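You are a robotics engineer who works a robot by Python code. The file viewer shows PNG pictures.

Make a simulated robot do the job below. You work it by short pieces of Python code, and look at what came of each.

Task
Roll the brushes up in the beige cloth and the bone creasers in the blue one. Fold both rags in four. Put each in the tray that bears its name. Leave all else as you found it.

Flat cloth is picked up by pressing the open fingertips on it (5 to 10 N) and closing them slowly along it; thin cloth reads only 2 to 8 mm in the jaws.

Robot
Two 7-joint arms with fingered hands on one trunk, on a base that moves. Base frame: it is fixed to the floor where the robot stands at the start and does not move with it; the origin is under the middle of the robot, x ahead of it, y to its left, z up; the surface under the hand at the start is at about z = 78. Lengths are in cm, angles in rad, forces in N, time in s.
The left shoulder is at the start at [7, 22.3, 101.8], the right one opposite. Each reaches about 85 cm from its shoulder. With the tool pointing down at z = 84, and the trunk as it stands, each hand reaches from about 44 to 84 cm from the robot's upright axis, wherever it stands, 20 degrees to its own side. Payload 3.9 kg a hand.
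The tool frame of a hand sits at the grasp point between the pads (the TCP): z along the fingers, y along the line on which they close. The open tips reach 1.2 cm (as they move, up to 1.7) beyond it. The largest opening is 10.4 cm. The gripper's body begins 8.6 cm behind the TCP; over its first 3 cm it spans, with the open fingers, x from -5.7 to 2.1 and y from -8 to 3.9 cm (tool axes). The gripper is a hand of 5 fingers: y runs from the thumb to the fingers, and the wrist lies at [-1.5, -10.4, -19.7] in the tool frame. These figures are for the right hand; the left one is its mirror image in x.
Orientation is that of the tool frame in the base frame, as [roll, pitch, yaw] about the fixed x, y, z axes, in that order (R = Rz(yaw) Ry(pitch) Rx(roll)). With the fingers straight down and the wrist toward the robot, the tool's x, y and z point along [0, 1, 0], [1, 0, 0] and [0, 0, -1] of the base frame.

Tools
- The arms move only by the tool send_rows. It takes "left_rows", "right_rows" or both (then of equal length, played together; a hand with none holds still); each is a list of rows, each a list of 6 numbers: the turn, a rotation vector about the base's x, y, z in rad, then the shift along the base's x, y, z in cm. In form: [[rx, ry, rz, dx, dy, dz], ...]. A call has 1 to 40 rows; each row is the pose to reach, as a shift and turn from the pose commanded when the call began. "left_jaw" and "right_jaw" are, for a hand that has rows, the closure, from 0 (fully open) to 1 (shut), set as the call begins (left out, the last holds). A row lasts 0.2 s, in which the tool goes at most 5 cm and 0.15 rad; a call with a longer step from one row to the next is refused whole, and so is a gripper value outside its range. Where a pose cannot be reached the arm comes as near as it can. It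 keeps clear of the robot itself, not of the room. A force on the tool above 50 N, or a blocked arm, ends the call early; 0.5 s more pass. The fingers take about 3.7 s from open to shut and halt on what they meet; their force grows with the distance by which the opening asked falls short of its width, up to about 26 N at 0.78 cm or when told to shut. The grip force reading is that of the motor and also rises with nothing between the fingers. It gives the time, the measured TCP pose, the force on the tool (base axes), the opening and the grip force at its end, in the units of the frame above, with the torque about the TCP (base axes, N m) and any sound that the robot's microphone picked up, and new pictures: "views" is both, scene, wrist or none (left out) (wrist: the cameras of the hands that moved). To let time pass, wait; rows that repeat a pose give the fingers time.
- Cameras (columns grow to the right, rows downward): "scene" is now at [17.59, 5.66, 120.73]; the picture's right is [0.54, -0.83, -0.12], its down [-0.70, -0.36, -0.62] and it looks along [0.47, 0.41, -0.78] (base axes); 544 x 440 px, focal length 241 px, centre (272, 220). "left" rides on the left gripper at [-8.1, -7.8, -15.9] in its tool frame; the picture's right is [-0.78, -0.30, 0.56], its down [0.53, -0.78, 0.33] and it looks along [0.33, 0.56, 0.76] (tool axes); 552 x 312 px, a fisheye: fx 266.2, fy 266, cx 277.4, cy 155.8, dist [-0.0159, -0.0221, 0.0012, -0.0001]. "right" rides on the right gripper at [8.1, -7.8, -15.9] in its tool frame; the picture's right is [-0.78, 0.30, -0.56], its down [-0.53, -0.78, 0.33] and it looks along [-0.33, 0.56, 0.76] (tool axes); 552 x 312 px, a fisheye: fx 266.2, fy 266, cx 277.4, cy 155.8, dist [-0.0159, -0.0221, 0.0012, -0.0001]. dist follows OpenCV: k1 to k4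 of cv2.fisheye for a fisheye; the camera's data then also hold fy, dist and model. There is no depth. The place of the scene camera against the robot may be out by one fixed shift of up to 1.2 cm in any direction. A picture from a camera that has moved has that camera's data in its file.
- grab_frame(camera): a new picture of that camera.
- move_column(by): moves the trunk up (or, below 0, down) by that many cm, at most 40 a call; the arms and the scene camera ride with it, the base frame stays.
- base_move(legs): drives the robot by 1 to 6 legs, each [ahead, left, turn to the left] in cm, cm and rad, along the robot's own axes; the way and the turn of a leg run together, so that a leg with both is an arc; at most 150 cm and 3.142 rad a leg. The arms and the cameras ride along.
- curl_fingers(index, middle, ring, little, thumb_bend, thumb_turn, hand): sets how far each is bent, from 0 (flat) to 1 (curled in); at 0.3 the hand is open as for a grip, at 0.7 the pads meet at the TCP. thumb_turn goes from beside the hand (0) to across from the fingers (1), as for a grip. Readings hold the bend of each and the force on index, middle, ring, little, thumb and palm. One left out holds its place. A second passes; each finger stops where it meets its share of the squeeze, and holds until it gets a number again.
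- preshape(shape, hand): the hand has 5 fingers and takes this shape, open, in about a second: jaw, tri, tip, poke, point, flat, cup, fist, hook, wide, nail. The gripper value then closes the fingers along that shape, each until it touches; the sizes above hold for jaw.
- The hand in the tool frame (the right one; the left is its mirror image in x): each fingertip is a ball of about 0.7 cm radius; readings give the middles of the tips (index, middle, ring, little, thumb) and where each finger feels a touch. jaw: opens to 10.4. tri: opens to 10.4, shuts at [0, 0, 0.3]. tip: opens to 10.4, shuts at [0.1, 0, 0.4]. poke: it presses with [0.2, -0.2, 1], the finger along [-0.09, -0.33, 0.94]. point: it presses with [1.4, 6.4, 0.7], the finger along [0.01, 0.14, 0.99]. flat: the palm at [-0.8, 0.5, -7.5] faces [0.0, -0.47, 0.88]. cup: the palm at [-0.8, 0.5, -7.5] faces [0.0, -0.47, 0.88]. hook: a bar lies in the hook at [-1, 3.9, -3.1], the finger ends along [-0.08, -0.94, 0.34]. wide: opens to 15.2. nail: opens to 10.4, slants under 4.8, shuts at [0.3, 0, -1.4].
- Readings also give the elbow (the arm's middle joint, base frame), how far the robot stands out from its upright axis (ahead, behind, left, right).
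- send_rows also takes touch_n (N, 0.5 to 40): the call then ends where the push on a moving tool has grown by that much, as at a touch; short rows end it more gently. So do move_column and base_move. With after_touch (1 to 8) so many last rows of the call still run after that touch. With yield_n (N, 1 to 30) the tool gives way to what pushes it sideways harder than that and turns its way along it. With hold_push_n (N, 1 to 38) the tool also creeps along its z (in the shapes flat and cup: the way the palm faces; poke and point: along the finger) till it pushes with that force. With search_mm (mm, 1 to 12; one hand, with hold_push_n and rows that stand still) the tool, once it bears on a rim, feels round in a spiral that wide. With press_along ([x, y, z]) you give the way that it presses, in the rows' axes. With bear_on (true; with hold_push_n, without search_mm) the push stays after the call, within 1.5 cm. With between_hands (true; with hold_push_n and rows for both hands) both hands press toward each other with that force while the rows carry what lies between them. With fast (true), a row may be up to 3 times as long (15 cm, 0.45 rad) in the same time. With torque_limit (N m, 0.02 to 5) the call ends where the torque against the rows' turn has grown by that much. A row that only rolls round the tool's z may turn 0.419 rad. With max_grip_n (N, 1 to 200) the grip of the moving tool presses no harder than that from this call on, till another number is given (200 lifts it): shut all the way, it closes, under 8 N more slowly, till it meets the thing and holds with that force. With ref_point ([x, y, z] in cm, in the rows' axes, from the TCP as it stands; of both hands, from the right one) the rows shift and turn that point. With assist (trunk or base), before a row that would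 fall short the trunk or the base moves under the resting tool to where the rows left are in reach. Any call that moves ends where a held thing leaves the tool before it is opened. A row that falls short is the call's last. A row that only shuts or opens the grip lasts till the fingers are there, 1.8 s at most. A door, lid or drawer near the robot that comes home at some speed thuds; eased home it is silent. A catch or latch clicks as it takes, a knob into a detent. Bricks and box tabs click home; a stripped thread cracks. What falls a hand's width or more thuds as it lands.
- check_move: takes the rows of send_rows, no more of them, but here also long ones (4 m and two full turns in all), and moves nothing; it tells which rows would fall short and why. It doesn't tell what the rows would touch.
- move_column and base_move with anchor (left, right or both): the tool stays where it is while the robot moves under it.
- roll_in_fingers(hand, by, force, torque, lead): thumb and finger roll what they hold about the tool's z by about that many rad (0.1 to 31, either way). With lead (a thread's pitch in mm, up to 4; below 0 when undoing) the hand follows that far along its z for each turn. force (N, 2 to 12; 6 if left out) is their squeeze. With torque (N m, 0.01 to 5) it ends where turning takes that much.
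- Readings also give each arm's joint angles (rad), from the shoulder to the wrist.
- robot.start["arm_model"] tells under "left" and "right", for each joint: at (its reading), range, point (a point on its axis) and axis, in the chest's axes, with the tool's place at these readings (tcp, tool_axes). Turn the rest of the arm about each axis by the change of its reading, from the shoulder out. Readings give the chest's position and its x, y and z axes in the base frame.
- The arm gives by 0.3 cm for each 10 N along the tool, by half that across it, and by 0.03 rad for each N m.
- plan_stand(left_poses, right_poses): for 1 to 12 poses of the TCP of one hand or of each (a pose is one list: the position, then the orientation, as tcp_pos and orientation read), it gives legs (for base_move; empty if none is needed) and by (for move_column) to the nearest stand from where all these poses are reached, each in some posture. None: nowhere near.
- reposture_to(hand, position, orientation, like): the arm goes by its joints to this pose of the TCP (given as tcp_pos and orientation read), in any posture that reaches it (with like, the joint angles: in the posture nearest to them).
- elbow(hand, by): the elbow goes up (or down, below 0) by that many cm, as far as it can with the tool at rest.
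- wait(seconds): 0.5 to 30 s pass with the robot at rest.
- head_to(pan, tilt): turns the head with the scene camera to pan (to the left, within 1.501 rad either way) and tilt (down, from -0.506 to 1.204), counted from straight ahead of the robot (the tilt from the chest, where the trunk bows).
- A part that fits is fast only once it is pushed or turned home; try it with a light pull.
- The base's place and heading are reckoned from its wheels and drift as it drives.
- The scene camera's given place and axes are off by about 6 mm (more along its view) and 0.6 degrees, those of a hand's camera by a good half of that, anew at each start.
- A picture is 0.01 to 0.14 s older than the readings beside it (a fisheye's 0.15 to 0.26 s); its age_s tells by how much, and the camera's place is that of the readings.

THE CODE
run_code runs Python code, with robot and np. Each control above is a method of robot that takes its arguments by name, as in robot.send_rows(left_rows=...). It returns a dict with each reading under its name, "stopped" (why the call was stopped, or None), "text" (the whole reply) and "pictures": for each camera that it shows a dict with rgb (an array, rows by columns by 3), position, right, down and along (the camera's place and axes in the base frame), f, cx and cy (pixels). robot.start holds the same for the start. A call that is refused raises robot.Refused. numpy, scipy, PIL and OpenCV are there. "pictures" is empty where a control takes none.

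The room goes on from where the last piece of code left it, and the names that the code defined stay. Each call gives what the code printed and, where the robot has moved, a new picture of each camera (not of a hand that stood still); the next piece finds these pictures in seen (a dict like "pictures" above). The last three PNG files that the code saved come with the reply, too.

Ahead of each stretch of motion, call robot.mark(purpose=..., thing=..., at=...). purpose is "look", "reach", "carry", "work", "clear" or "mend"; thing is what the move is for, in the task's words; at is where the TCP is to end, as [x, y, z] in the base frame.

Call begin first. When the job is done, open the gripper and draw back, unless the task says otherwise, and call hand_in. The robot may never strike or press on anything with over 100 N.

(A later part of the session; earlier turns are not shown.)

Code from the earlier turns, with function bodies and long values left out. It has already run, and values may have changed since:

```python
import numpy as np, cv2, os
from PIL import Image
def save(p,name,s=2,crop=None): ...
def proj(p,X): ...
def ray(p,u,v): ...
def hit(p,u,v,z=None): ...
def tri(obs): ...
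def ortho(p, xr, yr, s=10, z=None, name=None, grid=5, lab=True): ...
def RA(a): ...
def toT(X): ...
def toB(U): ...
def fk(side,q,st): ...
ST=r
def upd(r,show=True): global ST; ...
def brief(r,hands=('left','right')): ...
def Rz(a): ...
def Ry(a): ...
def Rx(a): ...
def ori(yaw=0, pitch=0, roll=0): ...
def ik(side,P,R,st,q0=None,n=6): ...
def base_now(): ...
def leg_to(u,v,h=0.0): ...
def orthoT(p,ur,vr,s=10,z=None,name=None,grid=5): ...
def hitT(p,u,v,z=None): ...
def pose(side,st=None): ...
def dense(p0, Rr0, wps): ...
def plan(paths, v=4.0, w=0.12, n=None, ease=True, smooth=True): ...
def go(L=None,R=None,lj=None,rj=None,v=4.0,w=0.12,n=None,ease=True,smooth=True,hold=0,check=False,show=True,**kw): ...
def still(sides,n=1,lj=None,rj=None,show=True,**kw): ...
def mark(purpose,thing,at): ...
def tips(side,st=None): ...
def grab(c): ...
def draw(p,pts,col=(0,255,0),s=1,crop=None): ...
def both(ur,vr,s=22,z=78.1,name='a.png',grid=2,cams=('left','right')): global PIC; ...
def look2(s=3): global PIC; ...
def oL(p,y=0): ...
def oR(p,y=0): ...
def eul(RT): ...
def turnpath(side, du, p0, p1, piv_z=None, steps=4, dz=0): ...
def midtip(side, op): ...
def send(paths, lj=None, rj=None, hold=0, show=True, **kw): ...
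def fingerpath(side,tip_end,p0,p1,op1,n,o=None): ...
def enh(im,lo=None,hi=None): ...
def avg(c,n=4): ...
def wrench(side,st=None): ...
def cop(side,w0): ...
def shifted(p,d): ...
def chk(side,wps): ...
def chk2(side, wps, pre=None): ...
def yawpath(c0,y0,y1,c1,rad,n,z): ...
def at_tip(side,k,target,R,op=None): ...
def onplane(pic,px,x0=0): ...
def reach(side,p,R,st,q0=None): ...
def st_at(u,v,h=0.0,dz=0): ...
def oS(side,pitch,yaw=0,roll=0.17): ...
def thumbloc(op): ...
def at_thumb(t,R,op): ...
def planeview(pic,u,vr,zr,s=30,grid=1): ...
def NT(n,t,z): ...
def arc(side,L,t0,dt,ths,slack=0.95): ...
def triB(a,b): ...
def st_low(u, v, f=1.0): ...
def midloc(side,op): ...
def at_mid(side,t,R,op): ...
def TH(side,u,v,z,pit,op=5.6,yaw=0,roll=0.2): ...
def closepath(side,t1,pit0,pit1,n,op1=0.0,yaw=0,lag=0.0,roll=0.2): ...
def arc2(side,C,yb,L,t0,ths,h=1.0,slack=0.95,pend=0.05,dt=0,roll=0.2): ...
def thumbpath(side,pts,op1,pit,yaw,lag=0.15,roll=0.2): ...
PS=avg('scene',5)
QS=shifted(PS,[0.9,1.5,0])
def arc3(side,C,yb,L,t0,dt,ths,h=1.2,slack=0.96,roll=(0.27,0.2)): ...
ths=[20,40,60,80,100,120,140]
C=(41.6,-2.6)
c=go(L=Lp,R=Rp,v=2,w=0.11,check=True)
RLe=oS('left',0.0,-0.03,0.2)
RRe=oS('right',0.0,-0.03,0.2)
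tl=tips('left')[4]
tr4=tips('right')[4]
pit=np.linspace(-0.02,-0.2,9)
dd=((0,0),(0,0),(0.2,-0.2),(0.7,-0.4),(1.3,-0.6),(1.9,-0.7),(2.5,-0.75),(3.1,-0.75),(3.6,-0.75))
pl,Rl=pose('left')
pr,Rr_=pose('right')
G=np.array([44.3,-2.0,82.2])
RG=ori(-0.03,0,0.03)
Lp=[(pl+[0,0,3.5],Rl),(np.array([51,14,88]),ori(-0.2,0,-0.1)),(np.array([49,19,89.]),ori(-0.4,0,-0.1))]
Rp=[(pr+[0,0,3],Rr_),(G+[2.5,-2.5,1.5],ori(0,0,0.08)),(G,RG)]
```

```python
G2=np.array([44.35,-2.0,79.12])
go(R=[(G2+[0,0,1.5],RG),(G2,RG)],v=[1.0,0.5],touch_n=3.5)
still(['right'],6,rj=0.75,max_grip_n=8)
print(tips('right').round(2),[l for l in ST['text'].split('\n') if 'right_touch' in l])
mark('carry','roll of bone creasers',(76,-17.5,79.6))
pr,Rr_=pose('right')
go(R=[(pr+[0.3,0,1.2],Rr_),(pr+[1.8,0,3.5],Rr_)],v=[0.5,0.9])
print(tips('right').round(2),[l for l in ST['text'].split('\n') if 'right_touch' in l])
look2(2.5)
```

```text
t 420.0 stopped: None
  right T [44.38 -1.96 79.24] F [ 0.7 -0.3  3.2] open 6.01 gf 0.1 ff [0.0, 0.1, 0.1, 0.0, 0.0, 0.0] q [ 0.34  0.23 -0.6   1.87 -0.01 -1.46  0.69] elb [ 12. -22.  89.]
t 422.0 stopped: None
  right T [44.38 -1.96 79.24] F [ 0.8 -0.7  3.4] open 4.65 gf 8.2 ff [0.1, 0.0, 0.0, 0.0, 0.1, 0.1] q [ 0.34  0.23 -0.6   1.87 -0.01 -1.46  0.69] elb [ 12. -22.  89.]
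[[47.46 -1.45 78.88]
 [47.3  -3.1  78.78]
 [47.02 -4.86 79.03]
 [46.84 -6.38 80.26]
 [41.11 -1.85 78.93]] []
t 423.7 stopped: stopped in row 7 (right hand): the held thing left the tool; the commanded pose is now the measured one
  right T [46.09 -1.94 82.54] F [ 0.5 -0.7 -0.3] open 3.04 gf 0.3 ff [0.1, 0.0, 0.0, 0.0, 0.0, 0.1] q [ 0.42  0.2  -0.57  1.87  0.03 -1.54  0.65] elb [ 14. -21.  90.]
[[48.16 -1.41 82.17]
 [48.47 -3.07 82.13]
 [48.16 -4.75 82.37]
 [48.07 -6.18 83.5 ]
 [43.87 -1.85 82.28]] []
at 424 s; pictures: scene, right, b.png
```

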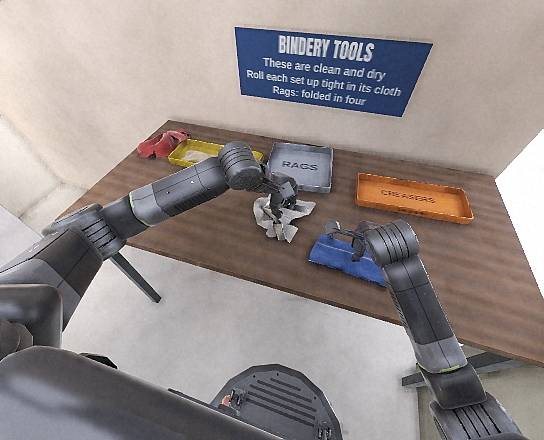

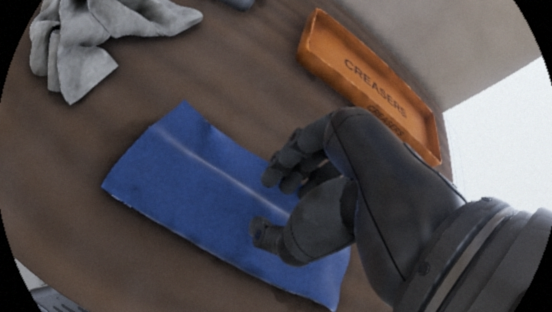

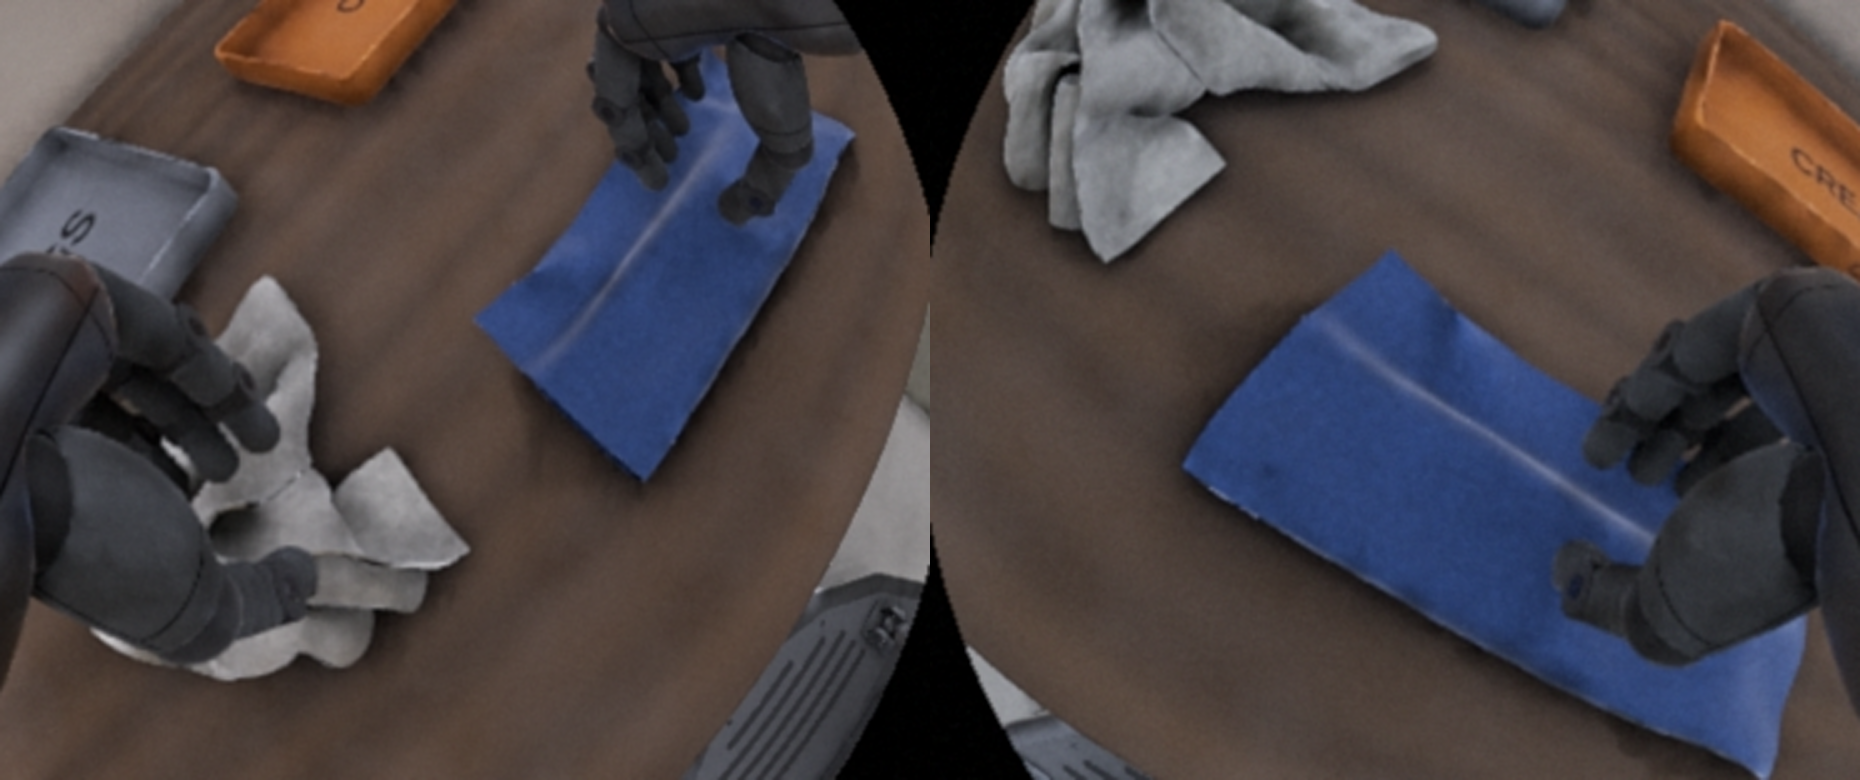

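```python
both((32,58),(-20,14),24,79.2,grid=1)
```

```text
at 424 s; pictures: a.png
```

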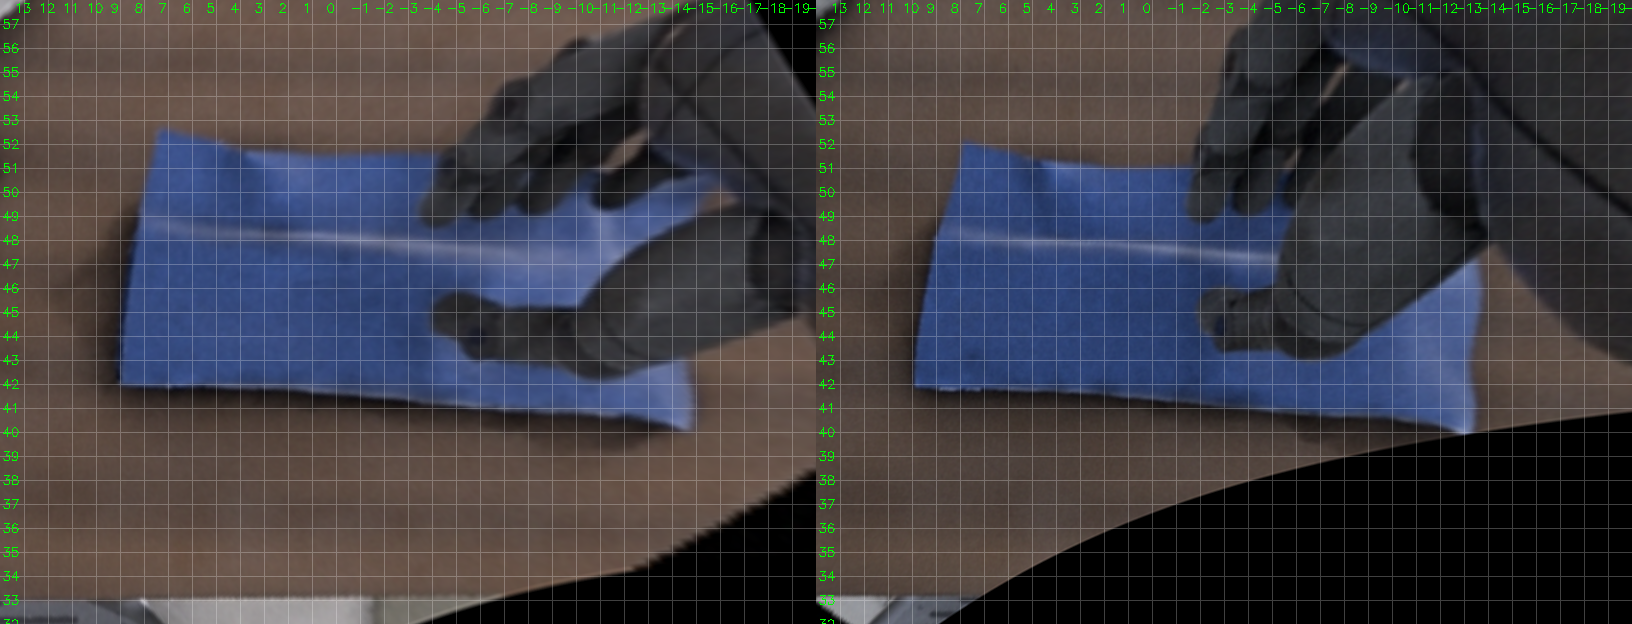

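```python
mark('mend','roll of bone creasers',(33.3,-2,79.3))
RG=ori(-0.06,0,0.03); G2=np.array([44.2,-1.9,79.25])
go(R=[(G2+[0.3,0,3.3],RG),(G2+[0,0,1.6],RG),(G2,RG)],v=[0.35,1.0,0.6],rj=0.40)
still(['right'],3,rj=0.53,max_grip_n=5)
go(R=[(np.array([40,-1.9,79.3]),ori(-0.02,0,0.03)),(np.array([33.3,-1.9,79.3]),ori(0.0,0,0.03))],v=1.5)
print(tips('right').round(2))
look2(2.5); both((24,50),(-20,14),24,79.2,grid=1)
```

```text
t 426.6 stopped: None
  right T [44.17 -1.88 79.27] F [ 0.8 -0.8  0.9] open 6.07 gf 0.0 ff [0.0, 0.0, 0.0, 0.0, 0.0, 0.0] q [ 0.34  0.21 -0.6   1.87 -0.03 -1.48  0.7 ] elb [ 11. -21.  88.]
t 428.1 stopped: None
  right T [44.16 -1.9  79.3 ] F [ 1.3 -0.8  1.5] open 4.72 gf 1.5 ff [0.0, 0.1, 0.0, 0.0, 0.1, 0.0] q [ 0.34  0.22 -0.6   1.87 -0.03 -1.48  0.7 ] elb [ 11. -21.  88.]
t 430.4 stopped: None
  right T [33.29 -1.92 79.31] F [ 1.1 -0.7  0.5] open 4.79 gf 0.4 ff [0.0, 0.0, 0.1, 0.0, 0.0, 0.0] q [ 0.09  0.32 -0.68  2.21 -0.13 -1.55  0.74] elb [  3. -24.  87.]
[[36.39 -1.34 78.94]
 [36.23 -3.06 78.85]
 [35.92 -4.7  79.1 ]
 [36.06 -6.28 80.44]
 [29.93 -1.97 79.01]]
at 430 s; pictures: scene, right, b.png, a.png
```

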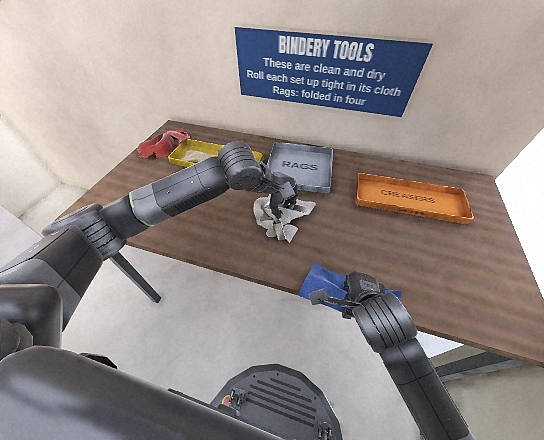

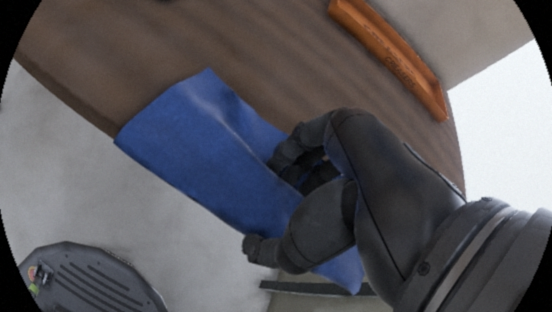

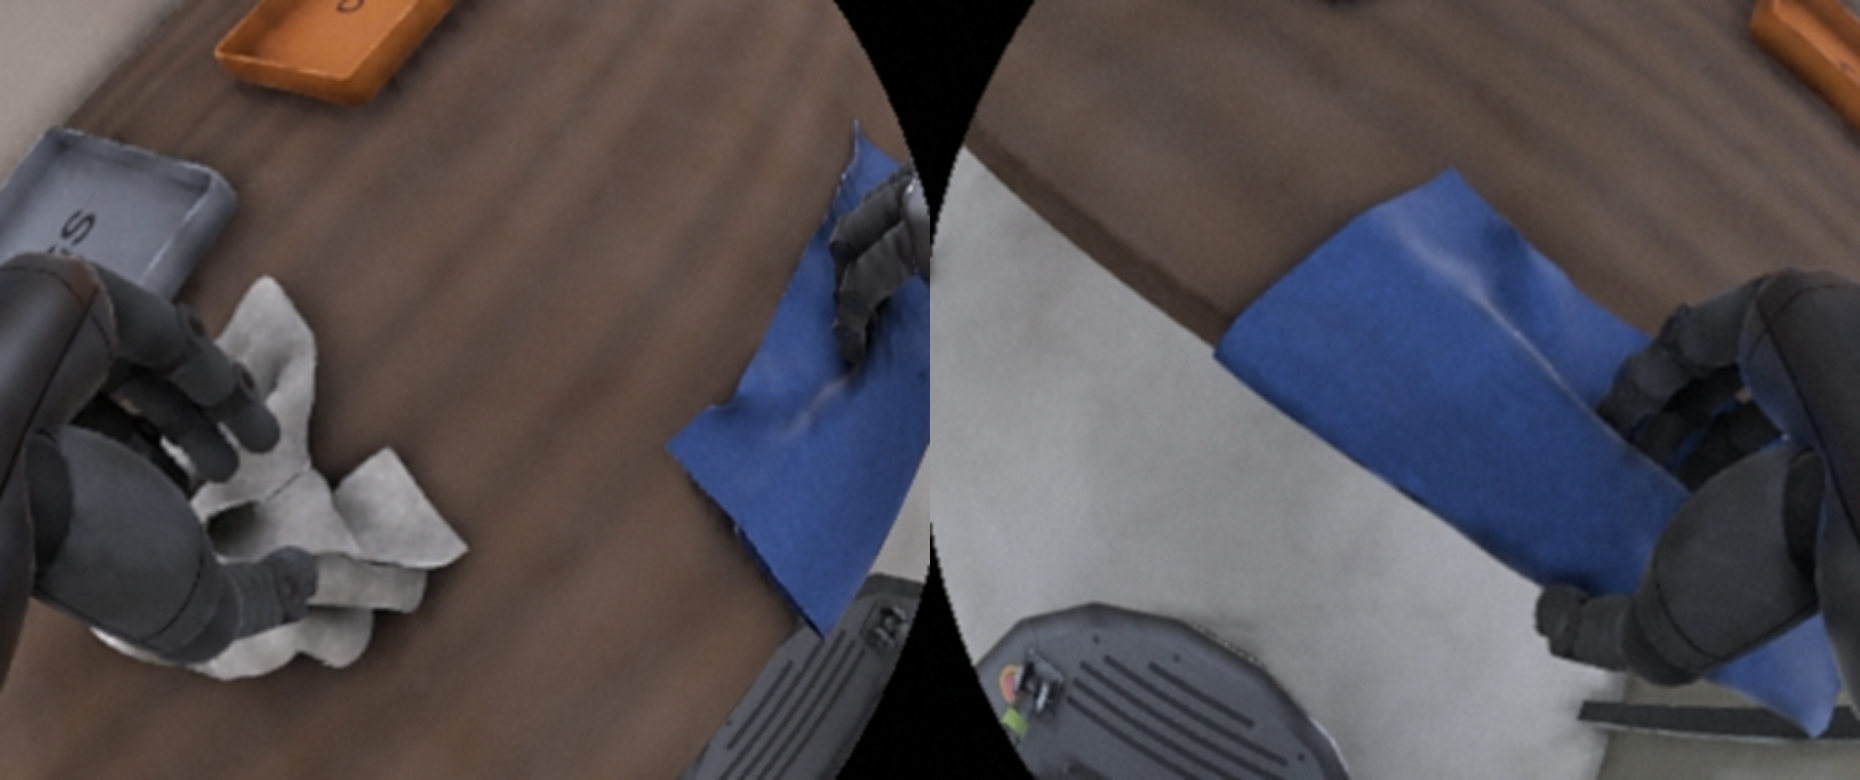

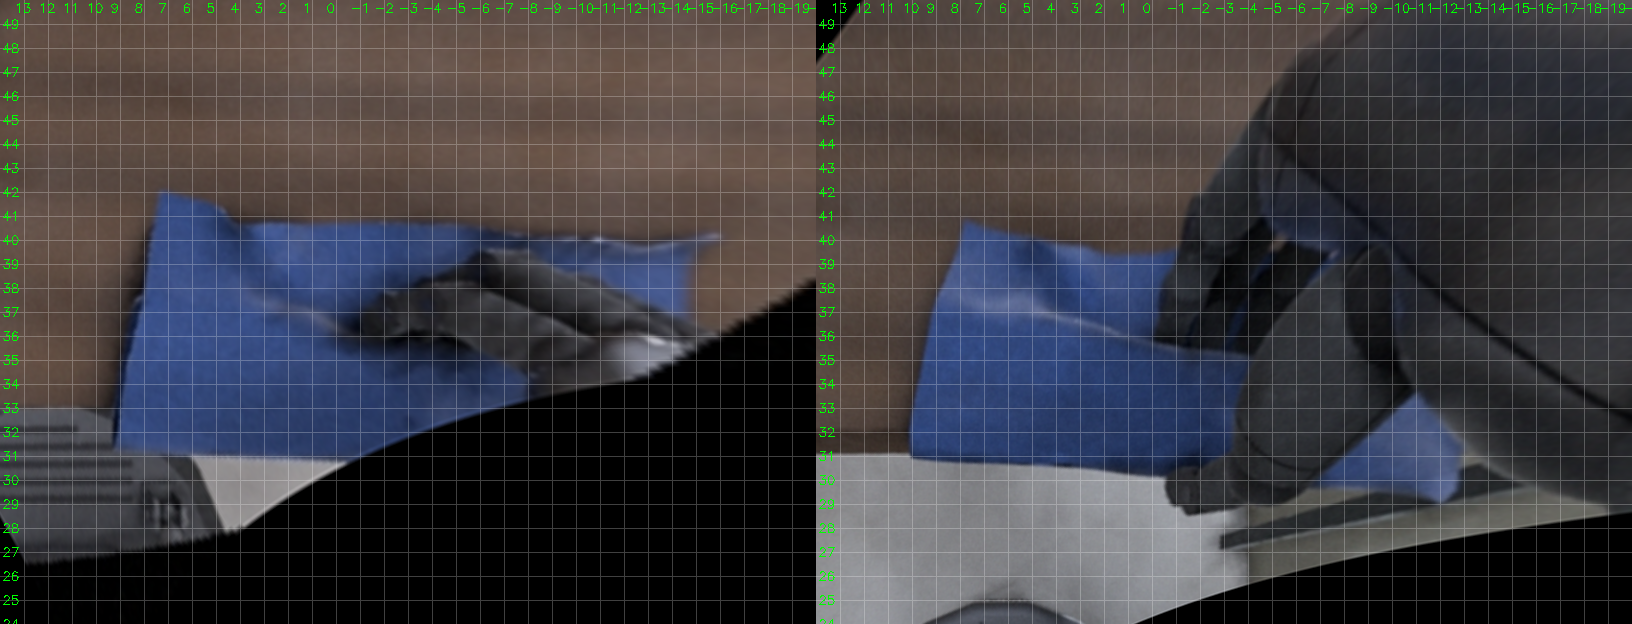

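```python
import inspect
PIC={c:avg(c,3) for c in ('scene','left','right')}
save(PIC['scene'],'a.png',2)
Image.fromarray(np.hstack([cv2.resize(PIC[c]['rgb'],None,fx=1.7,fy=1.7,interpolation=cv2.INTER_CUBIC) for c in ('left','right')])).save('b.png')
Image.fromarray(np.hstack([orthoT(PIC[c],(24,48),(-20,16),22,z=78.6,grid=2) for c in ('scene','right')])).save('c.png')
print(pose('right')[0],tips('right').round(1),ST['right_opening'])
print({k:v for k,v in ST.items() if k not in ('pictures','text','arm_model')})
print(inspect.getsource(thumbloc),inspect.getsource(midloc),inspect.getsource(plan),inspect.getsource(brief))
```

```text
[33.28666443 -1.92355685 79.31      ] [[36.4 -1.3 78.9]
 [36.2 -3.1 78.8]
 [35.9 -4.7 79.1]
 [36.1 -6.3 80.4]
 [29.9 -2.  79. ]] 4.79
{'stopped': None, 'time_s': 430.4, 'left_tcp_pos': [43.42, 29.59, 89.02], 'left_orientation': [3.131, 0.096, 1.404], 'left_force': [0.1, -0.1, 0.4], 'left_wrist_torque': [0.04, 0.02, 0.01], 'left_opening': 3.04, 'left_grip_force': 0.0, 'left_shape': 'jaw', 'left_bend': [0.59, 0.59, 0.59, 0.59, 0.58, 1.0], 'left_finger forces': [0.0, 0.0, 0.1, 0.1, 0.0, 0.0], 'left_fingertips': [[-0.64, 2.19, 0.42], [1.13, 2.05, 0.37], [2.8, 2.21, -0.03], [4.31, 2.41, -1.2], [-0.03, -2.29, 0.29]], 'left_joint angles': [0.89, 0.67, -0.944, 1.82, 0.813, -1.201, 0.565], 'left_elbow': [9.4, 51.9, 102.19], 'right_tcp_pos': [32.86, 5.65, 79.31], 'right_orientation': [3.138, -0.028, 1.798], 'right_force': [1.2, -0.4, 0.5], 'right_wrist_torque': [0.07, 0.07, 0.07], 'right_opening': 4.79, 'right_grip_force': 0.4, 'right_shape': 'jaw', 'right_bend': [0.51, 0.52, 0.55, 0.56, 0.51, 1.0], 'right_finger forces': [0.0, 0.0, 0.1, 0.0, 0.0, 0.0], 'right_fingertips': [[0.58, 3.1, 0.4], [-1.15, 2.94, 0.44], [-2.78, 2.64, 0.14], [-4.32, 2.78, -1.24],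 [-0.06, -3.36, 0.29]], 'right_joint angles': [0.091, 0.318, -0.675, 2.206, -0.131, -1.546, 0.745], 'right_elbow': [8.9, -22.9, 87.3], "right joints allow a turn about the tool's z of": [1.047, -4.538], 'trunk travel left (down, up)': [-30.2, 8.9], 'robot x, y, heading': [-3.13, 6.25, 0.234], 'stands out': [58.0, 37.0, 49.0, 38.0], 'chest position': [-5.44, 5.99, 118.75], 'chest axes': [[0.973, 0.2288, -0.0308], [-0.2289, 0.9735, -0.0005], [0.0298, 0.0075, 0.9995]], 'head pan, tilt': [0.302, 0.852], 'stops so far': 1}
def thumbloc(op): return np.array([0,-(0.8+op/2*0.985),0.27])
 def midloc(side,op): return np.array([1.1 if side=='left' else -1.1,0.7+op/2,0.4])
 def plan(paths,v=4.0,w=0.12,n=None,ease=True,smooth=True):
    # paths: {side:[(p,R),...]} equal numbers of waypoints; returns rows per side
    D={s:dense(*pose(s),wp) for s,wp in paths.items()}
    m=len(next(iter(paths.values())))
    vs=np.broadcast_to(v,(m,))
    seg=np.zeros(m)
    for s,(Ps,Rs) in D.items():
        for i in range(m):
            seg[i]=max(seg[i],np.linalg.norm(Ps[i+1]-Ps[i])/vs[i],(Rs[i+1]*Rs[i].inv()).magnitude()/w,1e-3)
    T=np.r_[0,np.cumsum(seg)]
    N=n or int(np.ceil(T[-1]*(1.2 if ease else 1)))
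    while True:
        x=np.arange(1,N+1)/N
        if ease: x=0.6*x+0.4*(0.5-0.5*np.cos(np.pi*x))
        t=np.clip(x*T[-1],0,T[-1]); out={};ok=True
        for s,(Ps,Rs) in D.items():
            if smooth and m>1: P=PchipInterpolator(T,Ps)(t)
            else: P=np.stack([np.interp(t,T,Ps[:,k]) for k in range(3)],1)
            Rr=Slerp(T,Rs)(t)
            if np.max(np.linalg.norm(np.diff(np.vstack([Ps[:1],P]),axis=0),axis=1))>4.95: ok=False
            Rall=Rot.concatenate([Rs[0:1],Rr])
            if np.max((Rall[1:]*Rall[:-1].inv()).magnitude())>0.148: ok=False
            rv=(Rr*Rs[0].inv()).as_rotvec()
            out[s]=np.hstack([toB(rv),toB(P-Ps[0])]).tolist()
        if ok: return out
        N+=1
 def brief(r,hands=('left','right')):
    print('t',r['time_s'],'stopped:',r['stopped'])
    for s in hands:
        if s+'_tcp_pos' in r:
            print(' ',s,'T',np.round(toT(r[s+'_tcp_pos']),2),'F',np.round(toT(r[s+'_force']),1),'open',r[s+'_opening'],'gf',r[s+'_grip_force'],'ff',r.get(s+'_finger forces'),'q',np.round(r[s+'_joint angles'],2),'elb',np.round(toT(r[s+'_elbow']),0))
at 430 s; pictures: a.png, b.png, c.png
```

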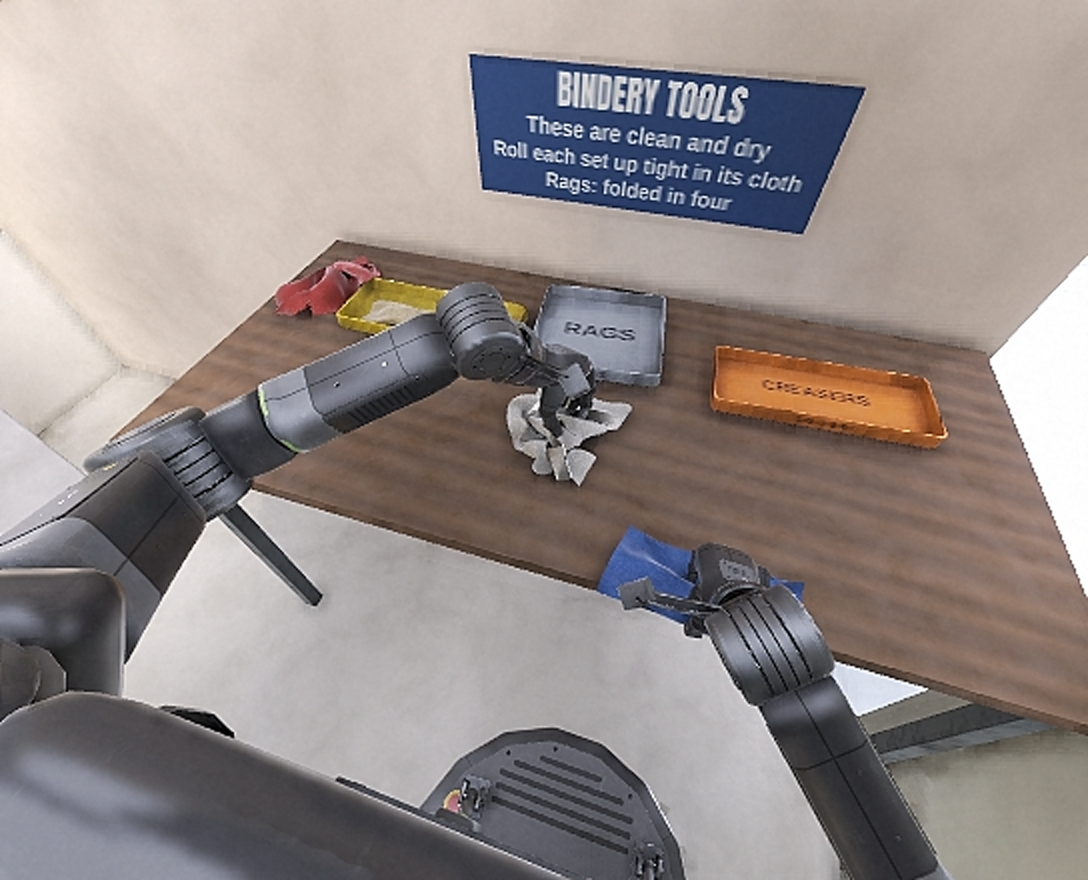

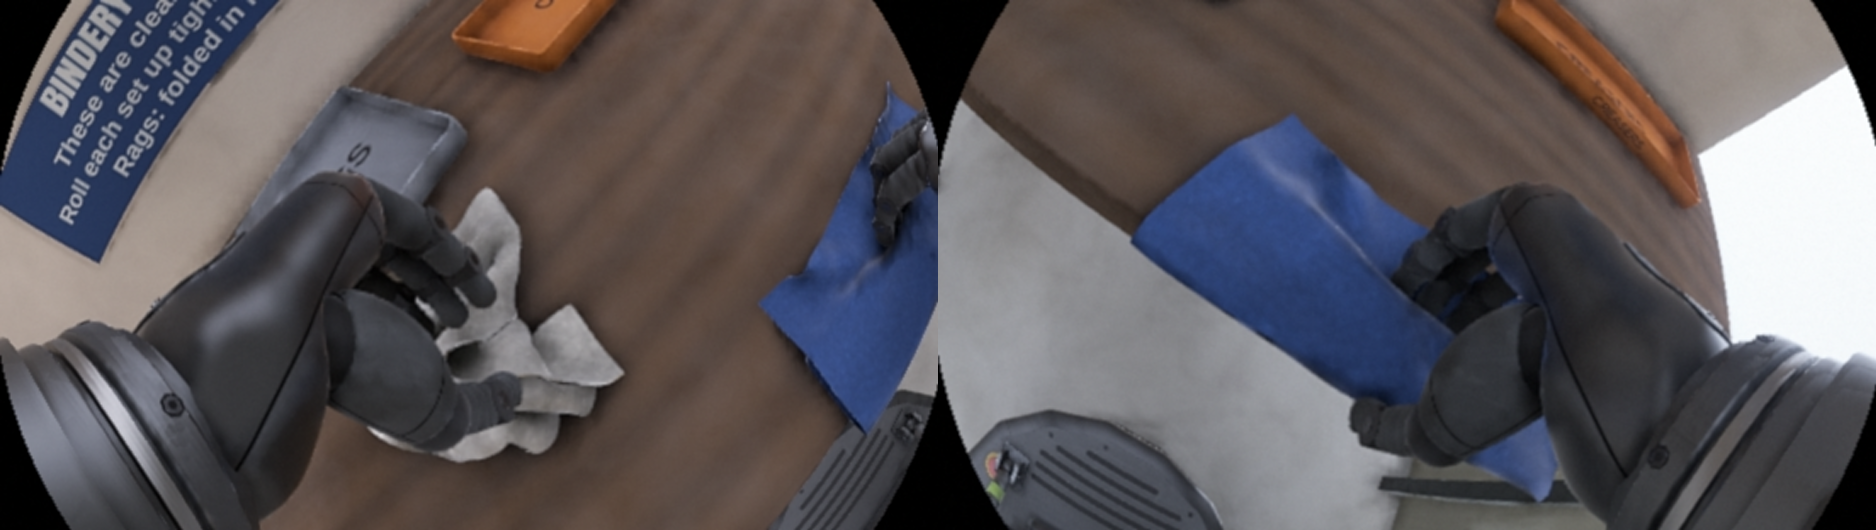

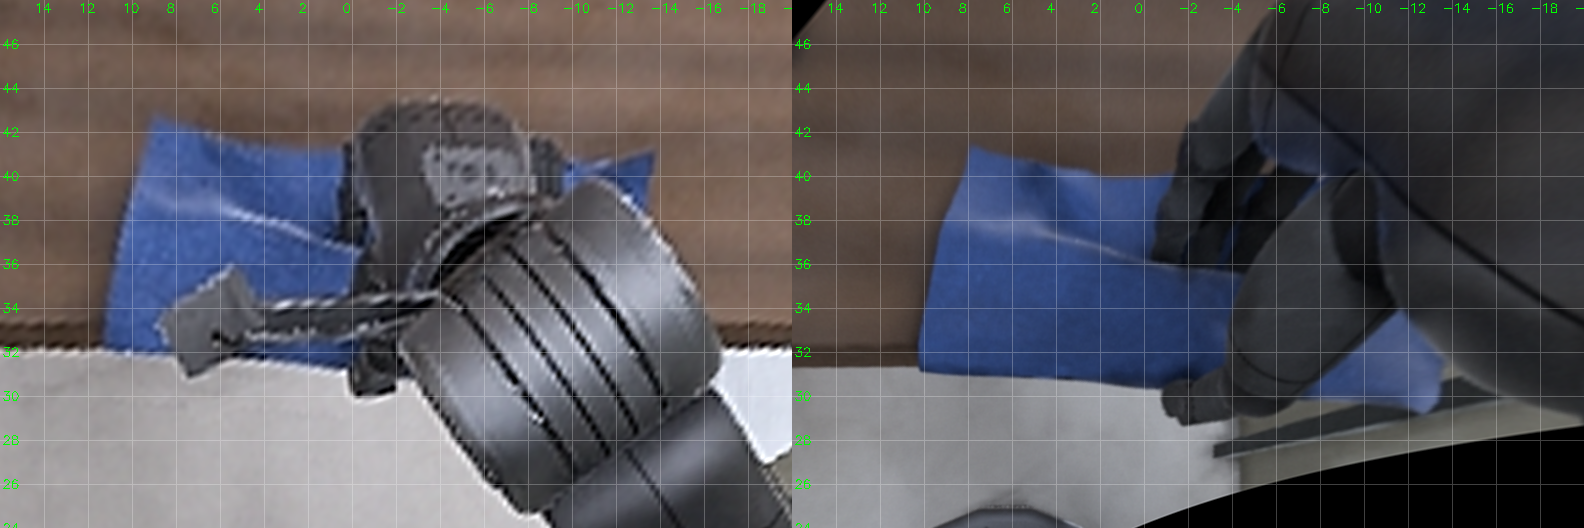

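```python
m0=tips('right')[1].copy()
wp=[]
for k,(pit,op) in enumerate([(-0.07,5.0),(-0.18,5.35),(-0.3,5.35)]):
    R=ori(0,pit,0); wp.append((at_mid('right',m0+np.array([0.05,-0.08*k,0.03]),R,op),R))
    print((wp[-1][0]+R@thumbloc(op)).round(2))
for pit,u,z in [(-0.43,29.85,76.85),(-0.57,30.15,76.8),(-0.71,30.4,76.8),(-0.85,30.7,76.8),(-0.99,31.0,76.8),(-1.12,31.25,76.8),(-1.21,31.35,76.8),(-1.25,31.4,76.85)]:
    R=ori(-0.05*(-pit/1.25),pit,0); wp.append((at_thumb((u,-2.4,z),R,5.35),R))
    print(wp[-1][0].round(2),(wp[-1][0]+R@midloc('right',5.35)).round(2))
chk2('right',wp)
print(reach('right',*wp[-1],ST))
```

```text
[29.82 -1.96 78.56]
[29.55 -2.04 77.79]
[29.73 -2.12 76.99]
[32.86 -2.45 78.53] [36.07 -3.61 79.57]
[32.9  -2.46 78.88] [35.93 -3.63 80.37]
[32.83 -2.47 79.24] [35.62 -3.65 81.14]
[32.76 -2.47 79.56] [35.25 -3.66 81.83]
[32.66 -2.47 79.82] [34.8  -3.65 82.42]
[32.5  -2.46 80.01] [34.28 -3.64 82.87]
[32.31 -2.45 80.11] [33.82 -3.62 83.13]
[32.23 -2.44 80.19] [33.61 -3.61 83.27]
every row is in reach
right fingertips at the last pose, as now bent (base frame): [[33.2, 5.8, 83.0], [33.5, 4.1, 82.9], [33.4, 2.4, 82.7], [32.5, 0.7, 83.2], [31.2, 4.8, 76.9]]
(np.float64(0.01), array([-0.08,  0.44, -1.1 ,  1.68,  1.22,  1.32, -1.11]), np.float64(0.69), array([ -2., -28.,  88.]))
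at 430 s; pictures: scene
```

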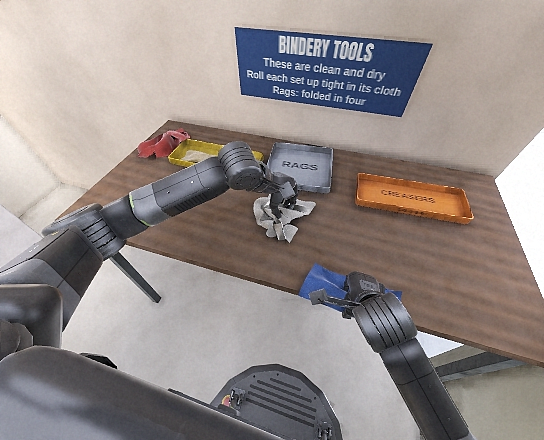

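```python
mark('reach','bone creasers in the blue cloth',wp[-1][0])
r=send({'right':wp},rj=0.485,max_grip_n=12)
print(tips('right').round(1))
PIC={c:avg(c,2) for c in ('scene','left','right')}
save(PIC['right'],'a.png',3)
Image.fromarray(np.hstack([orthoT(PIC[c],(24,48),(-20,16),22,z=78.6,grid=2) for c in ('scene','left')])).save('c.png')
```

```text
t 433.2 stopped: None
  right T [32.12 -2.37 80.24] F [ 1.1  0.7 -1.1] open 5.38 gf 0.0 ff [0.0, 0.0, 0.0, 0.0, 0.0, 0.1] q [-0.17  0.4  -0.97  1.69 -2.01 -1.22  2.07] elb [ -5. -27.  88.]
[[33.5 -1.8 83.3]
 [33.5 -3.6 83.3]
 [33.1 -5.3 83.5]
 [32.  -6.7 84. ]
 [31.3 -2.3 76.8]]
at 433 s; pictures: scene, right, a.png, c.png
```

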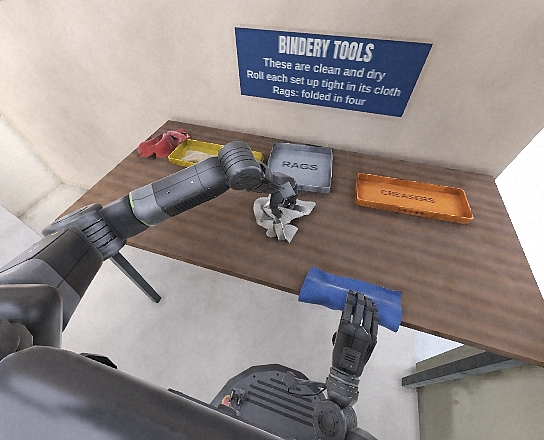

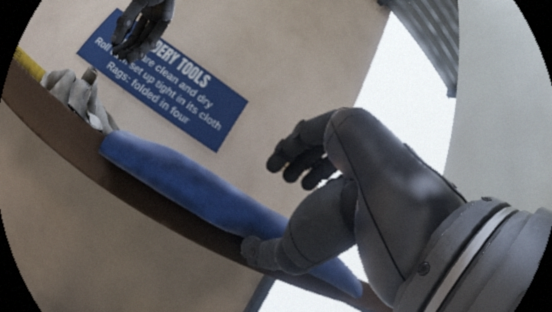

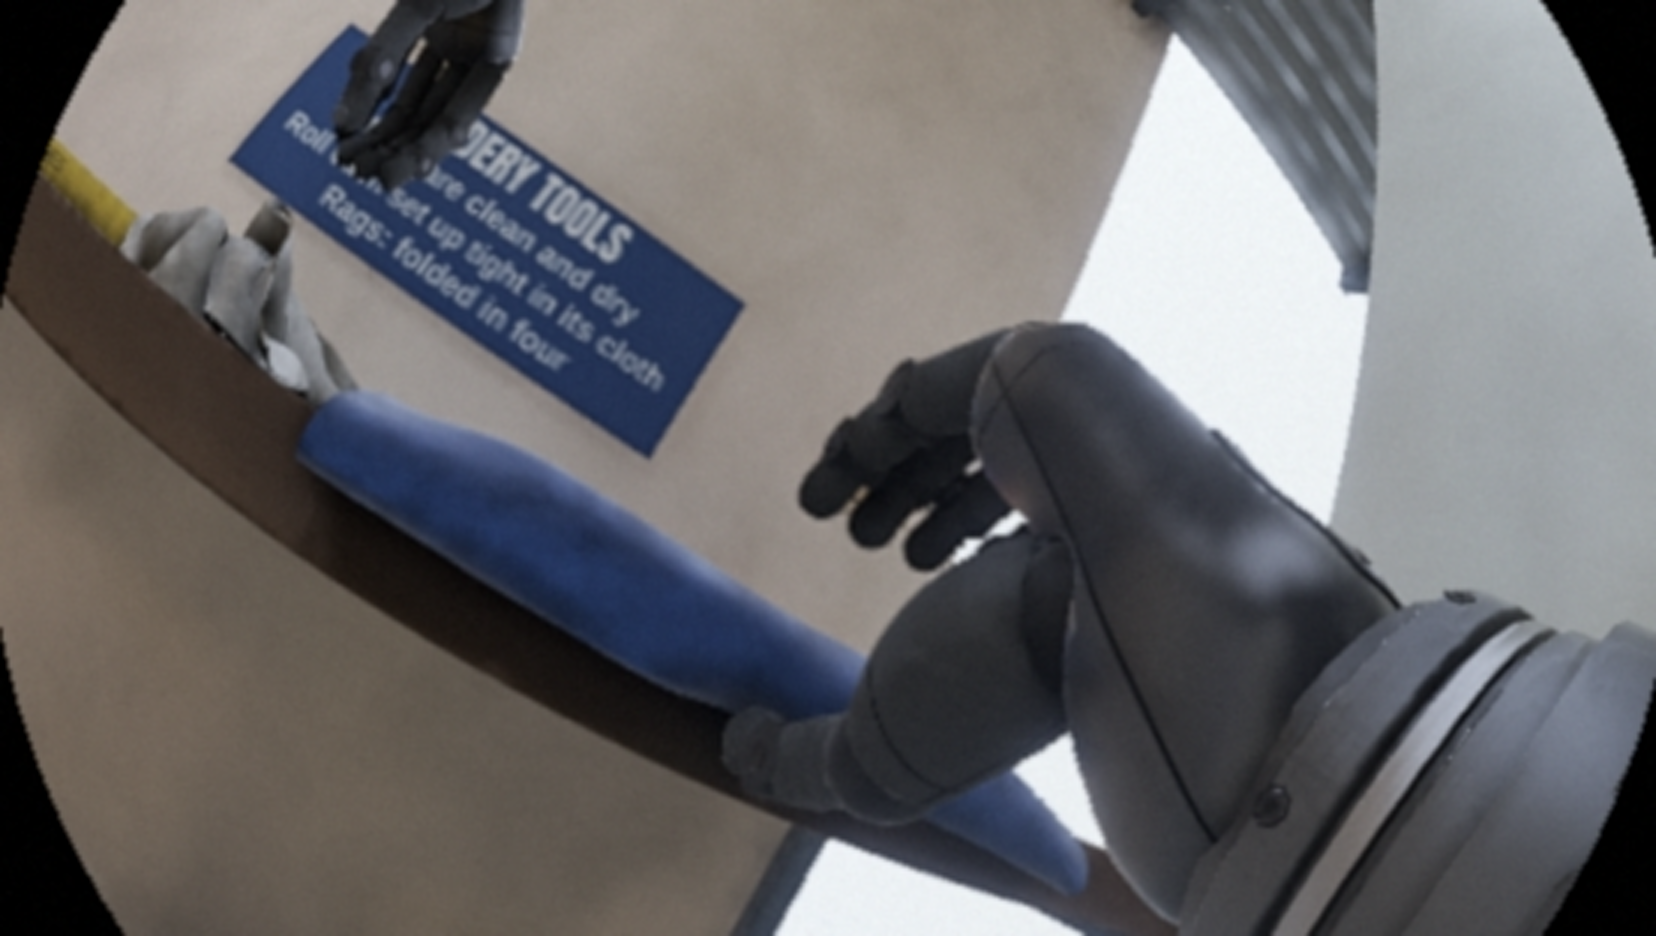

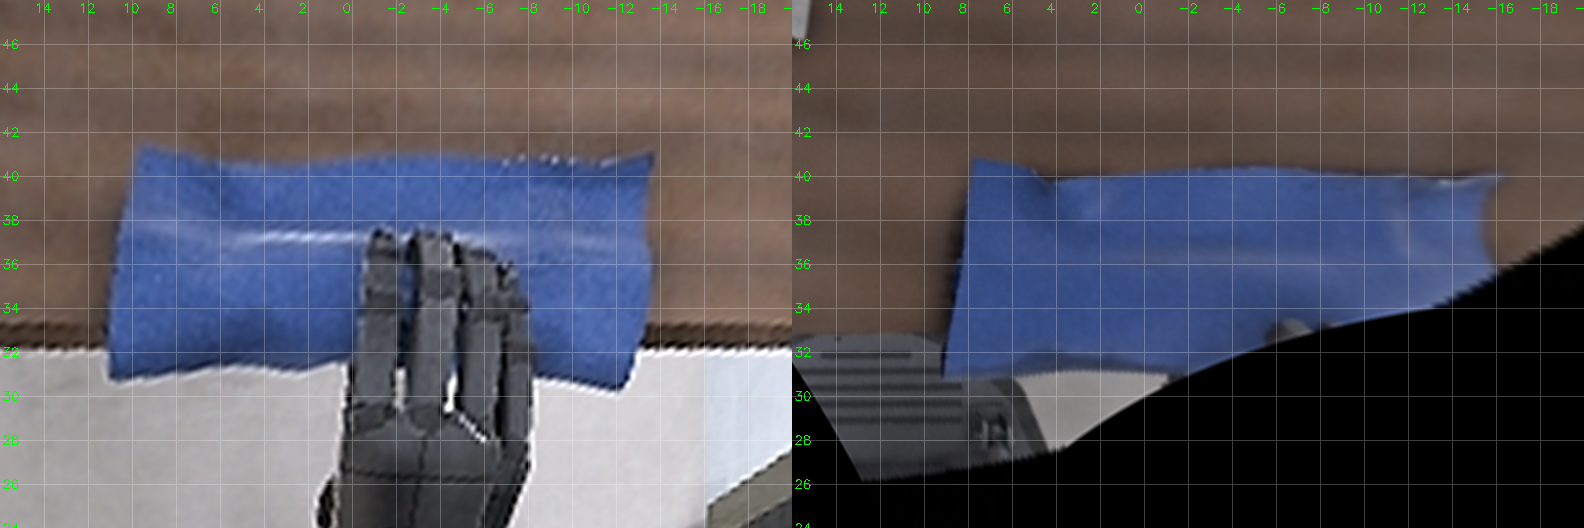

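```python
p=shifted(PIC['right'],[-0.35,0.5,0])
print(toT(p['position']))
im=planeview(p,31.0,(-16,12),(73,84),s=55)
Image.fromarray(im).save('a.png')
save(PIC['left'],'b.png',6,crop=(420,30,552,270))
```

```text
[15.22343604  6.12973608 77.9       ]
at 433 s; pictures: a.png, b.png
```

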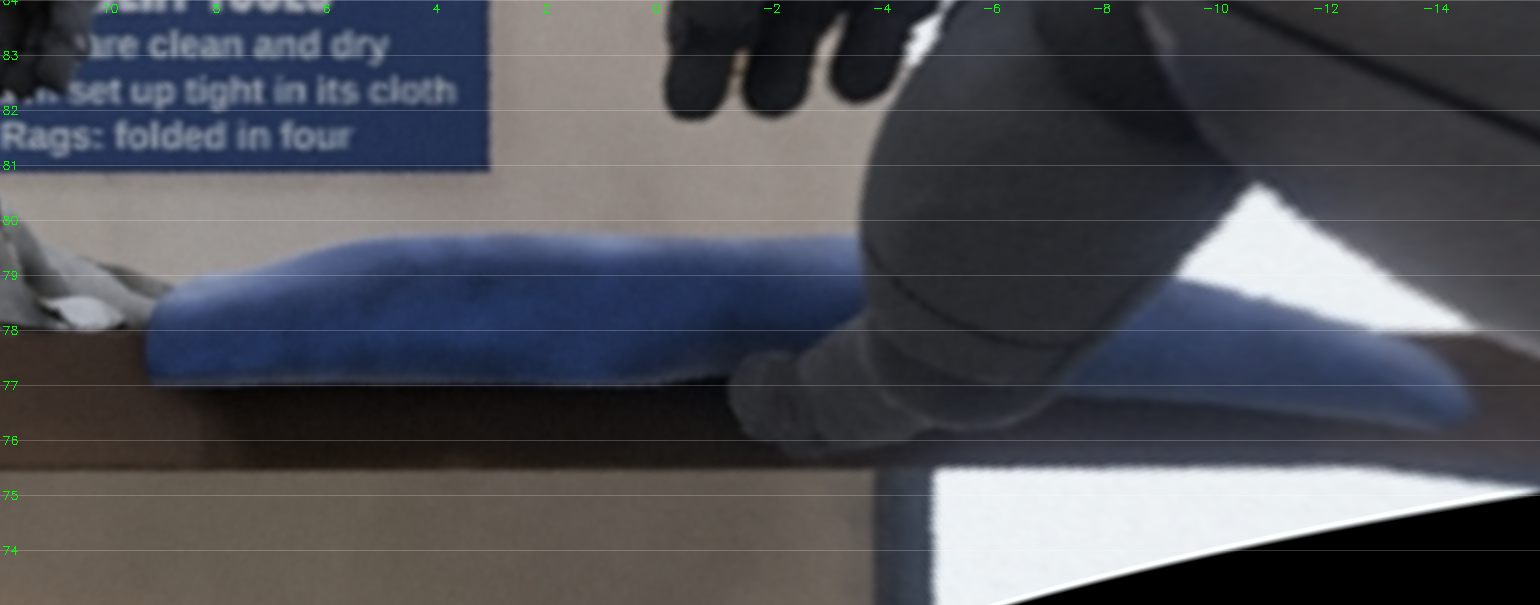

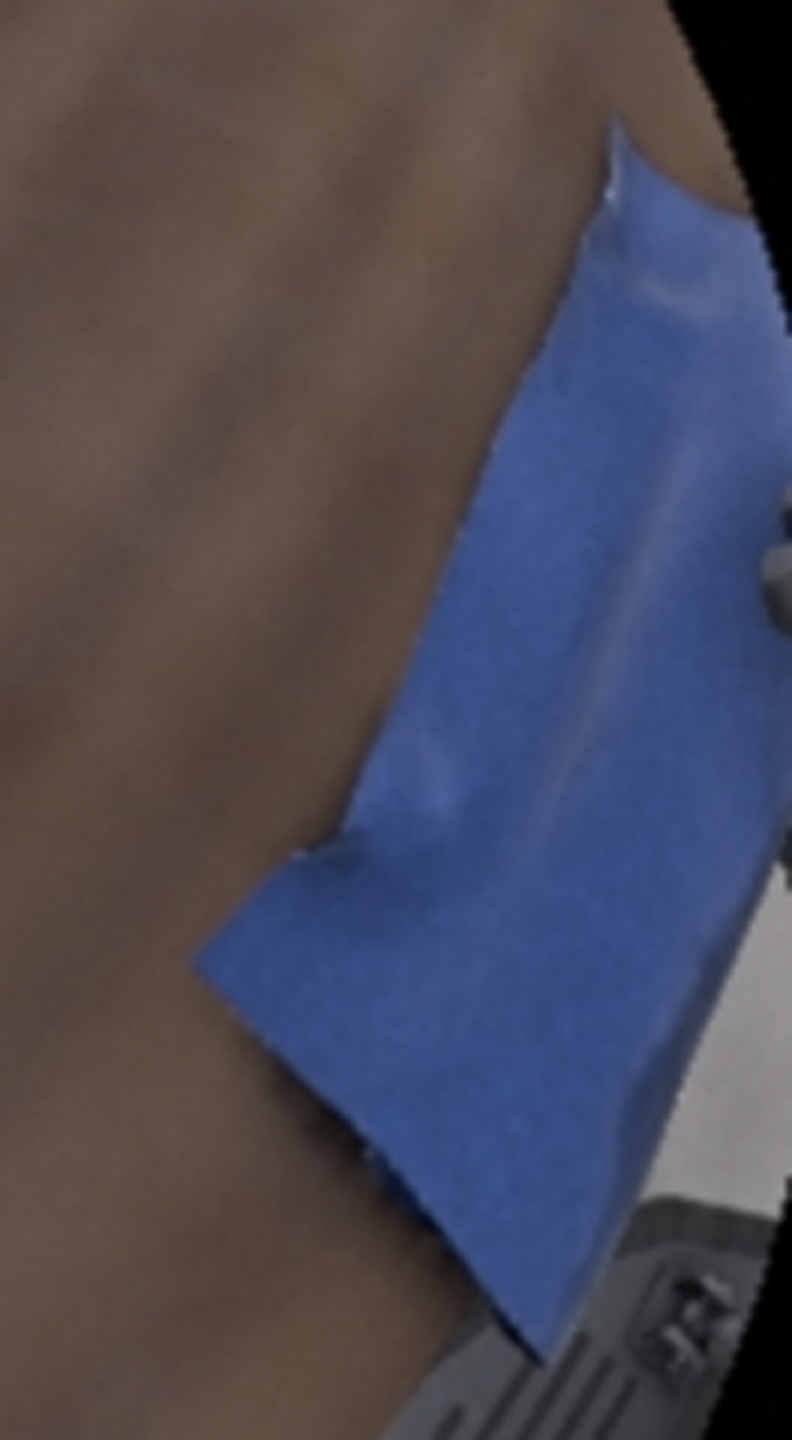

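```python
t0=tips('right')[4].copy(); op0=ST['right_opening']; wp=[]
for k in range(1,10):
    f=min(1,k/4); op=max(1.5,op0-2.8*0.2*k); R=ori(-0.05,-1.25-0.09*min(1,k/6),0)
    wp.append((at_thumb(t0+(np.array([31.7,-2.4,77.4])-t0)*f,R,op),R))
c=chk2('right',wp)
if 'every row' in c['text']:
    mark('reach','bone creasers in the blue cloth',wp[-1][0])
    r=send({'right':wp},rj=1,hold=1,max_grip_n=12)
    print(tips('right').round(1))
    PIC={c:avg(c,2) for c in ('scene','left','right')}
    Image.fromarray(planeview(shifted(PIC['right'],[-0.35,0.5,0]),31.0,(-16,12),(73,84),s=50)).save('a.png')
    Image.fromarray(np.hstack([orthoT(PIC[c],(24,48),(-20,16),22,z=78.6,grid=2) for c in ('scene','left')])).save('c.png')
```

```text
every row is in reach
right fingertips at the last pose, as now bent (base frame): [[32.7, 5.6, 82.1], [33.0, 4.0, 82.1], [32.9, 2.2, 82.2], [32.1, 0.6, 82.6], [31.2, 4.8, 75.4]]
t 435.7 stopped: None
  right T [31.67 -2.44 79.13] F [-3.1  0.5  4.7] open 0.07 gf 4.7 ff [0.0, 0.1, 0.0, 0.1, 0.3, 0.0] q [-0.13  0.37 -1.    1.54 -2.11 -1.34  2.18] elb [ -4. -26.  88.]
[[32.3 -1.8 79.5]
 [32.  -3.5 79.5]
 [31.6 -5.3 79.2]
 [30.2 -6.6 79.5]
 [31.7 -2.4 77.9]]
at 436 s; pictures: scene, right, a.png, c.png
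```

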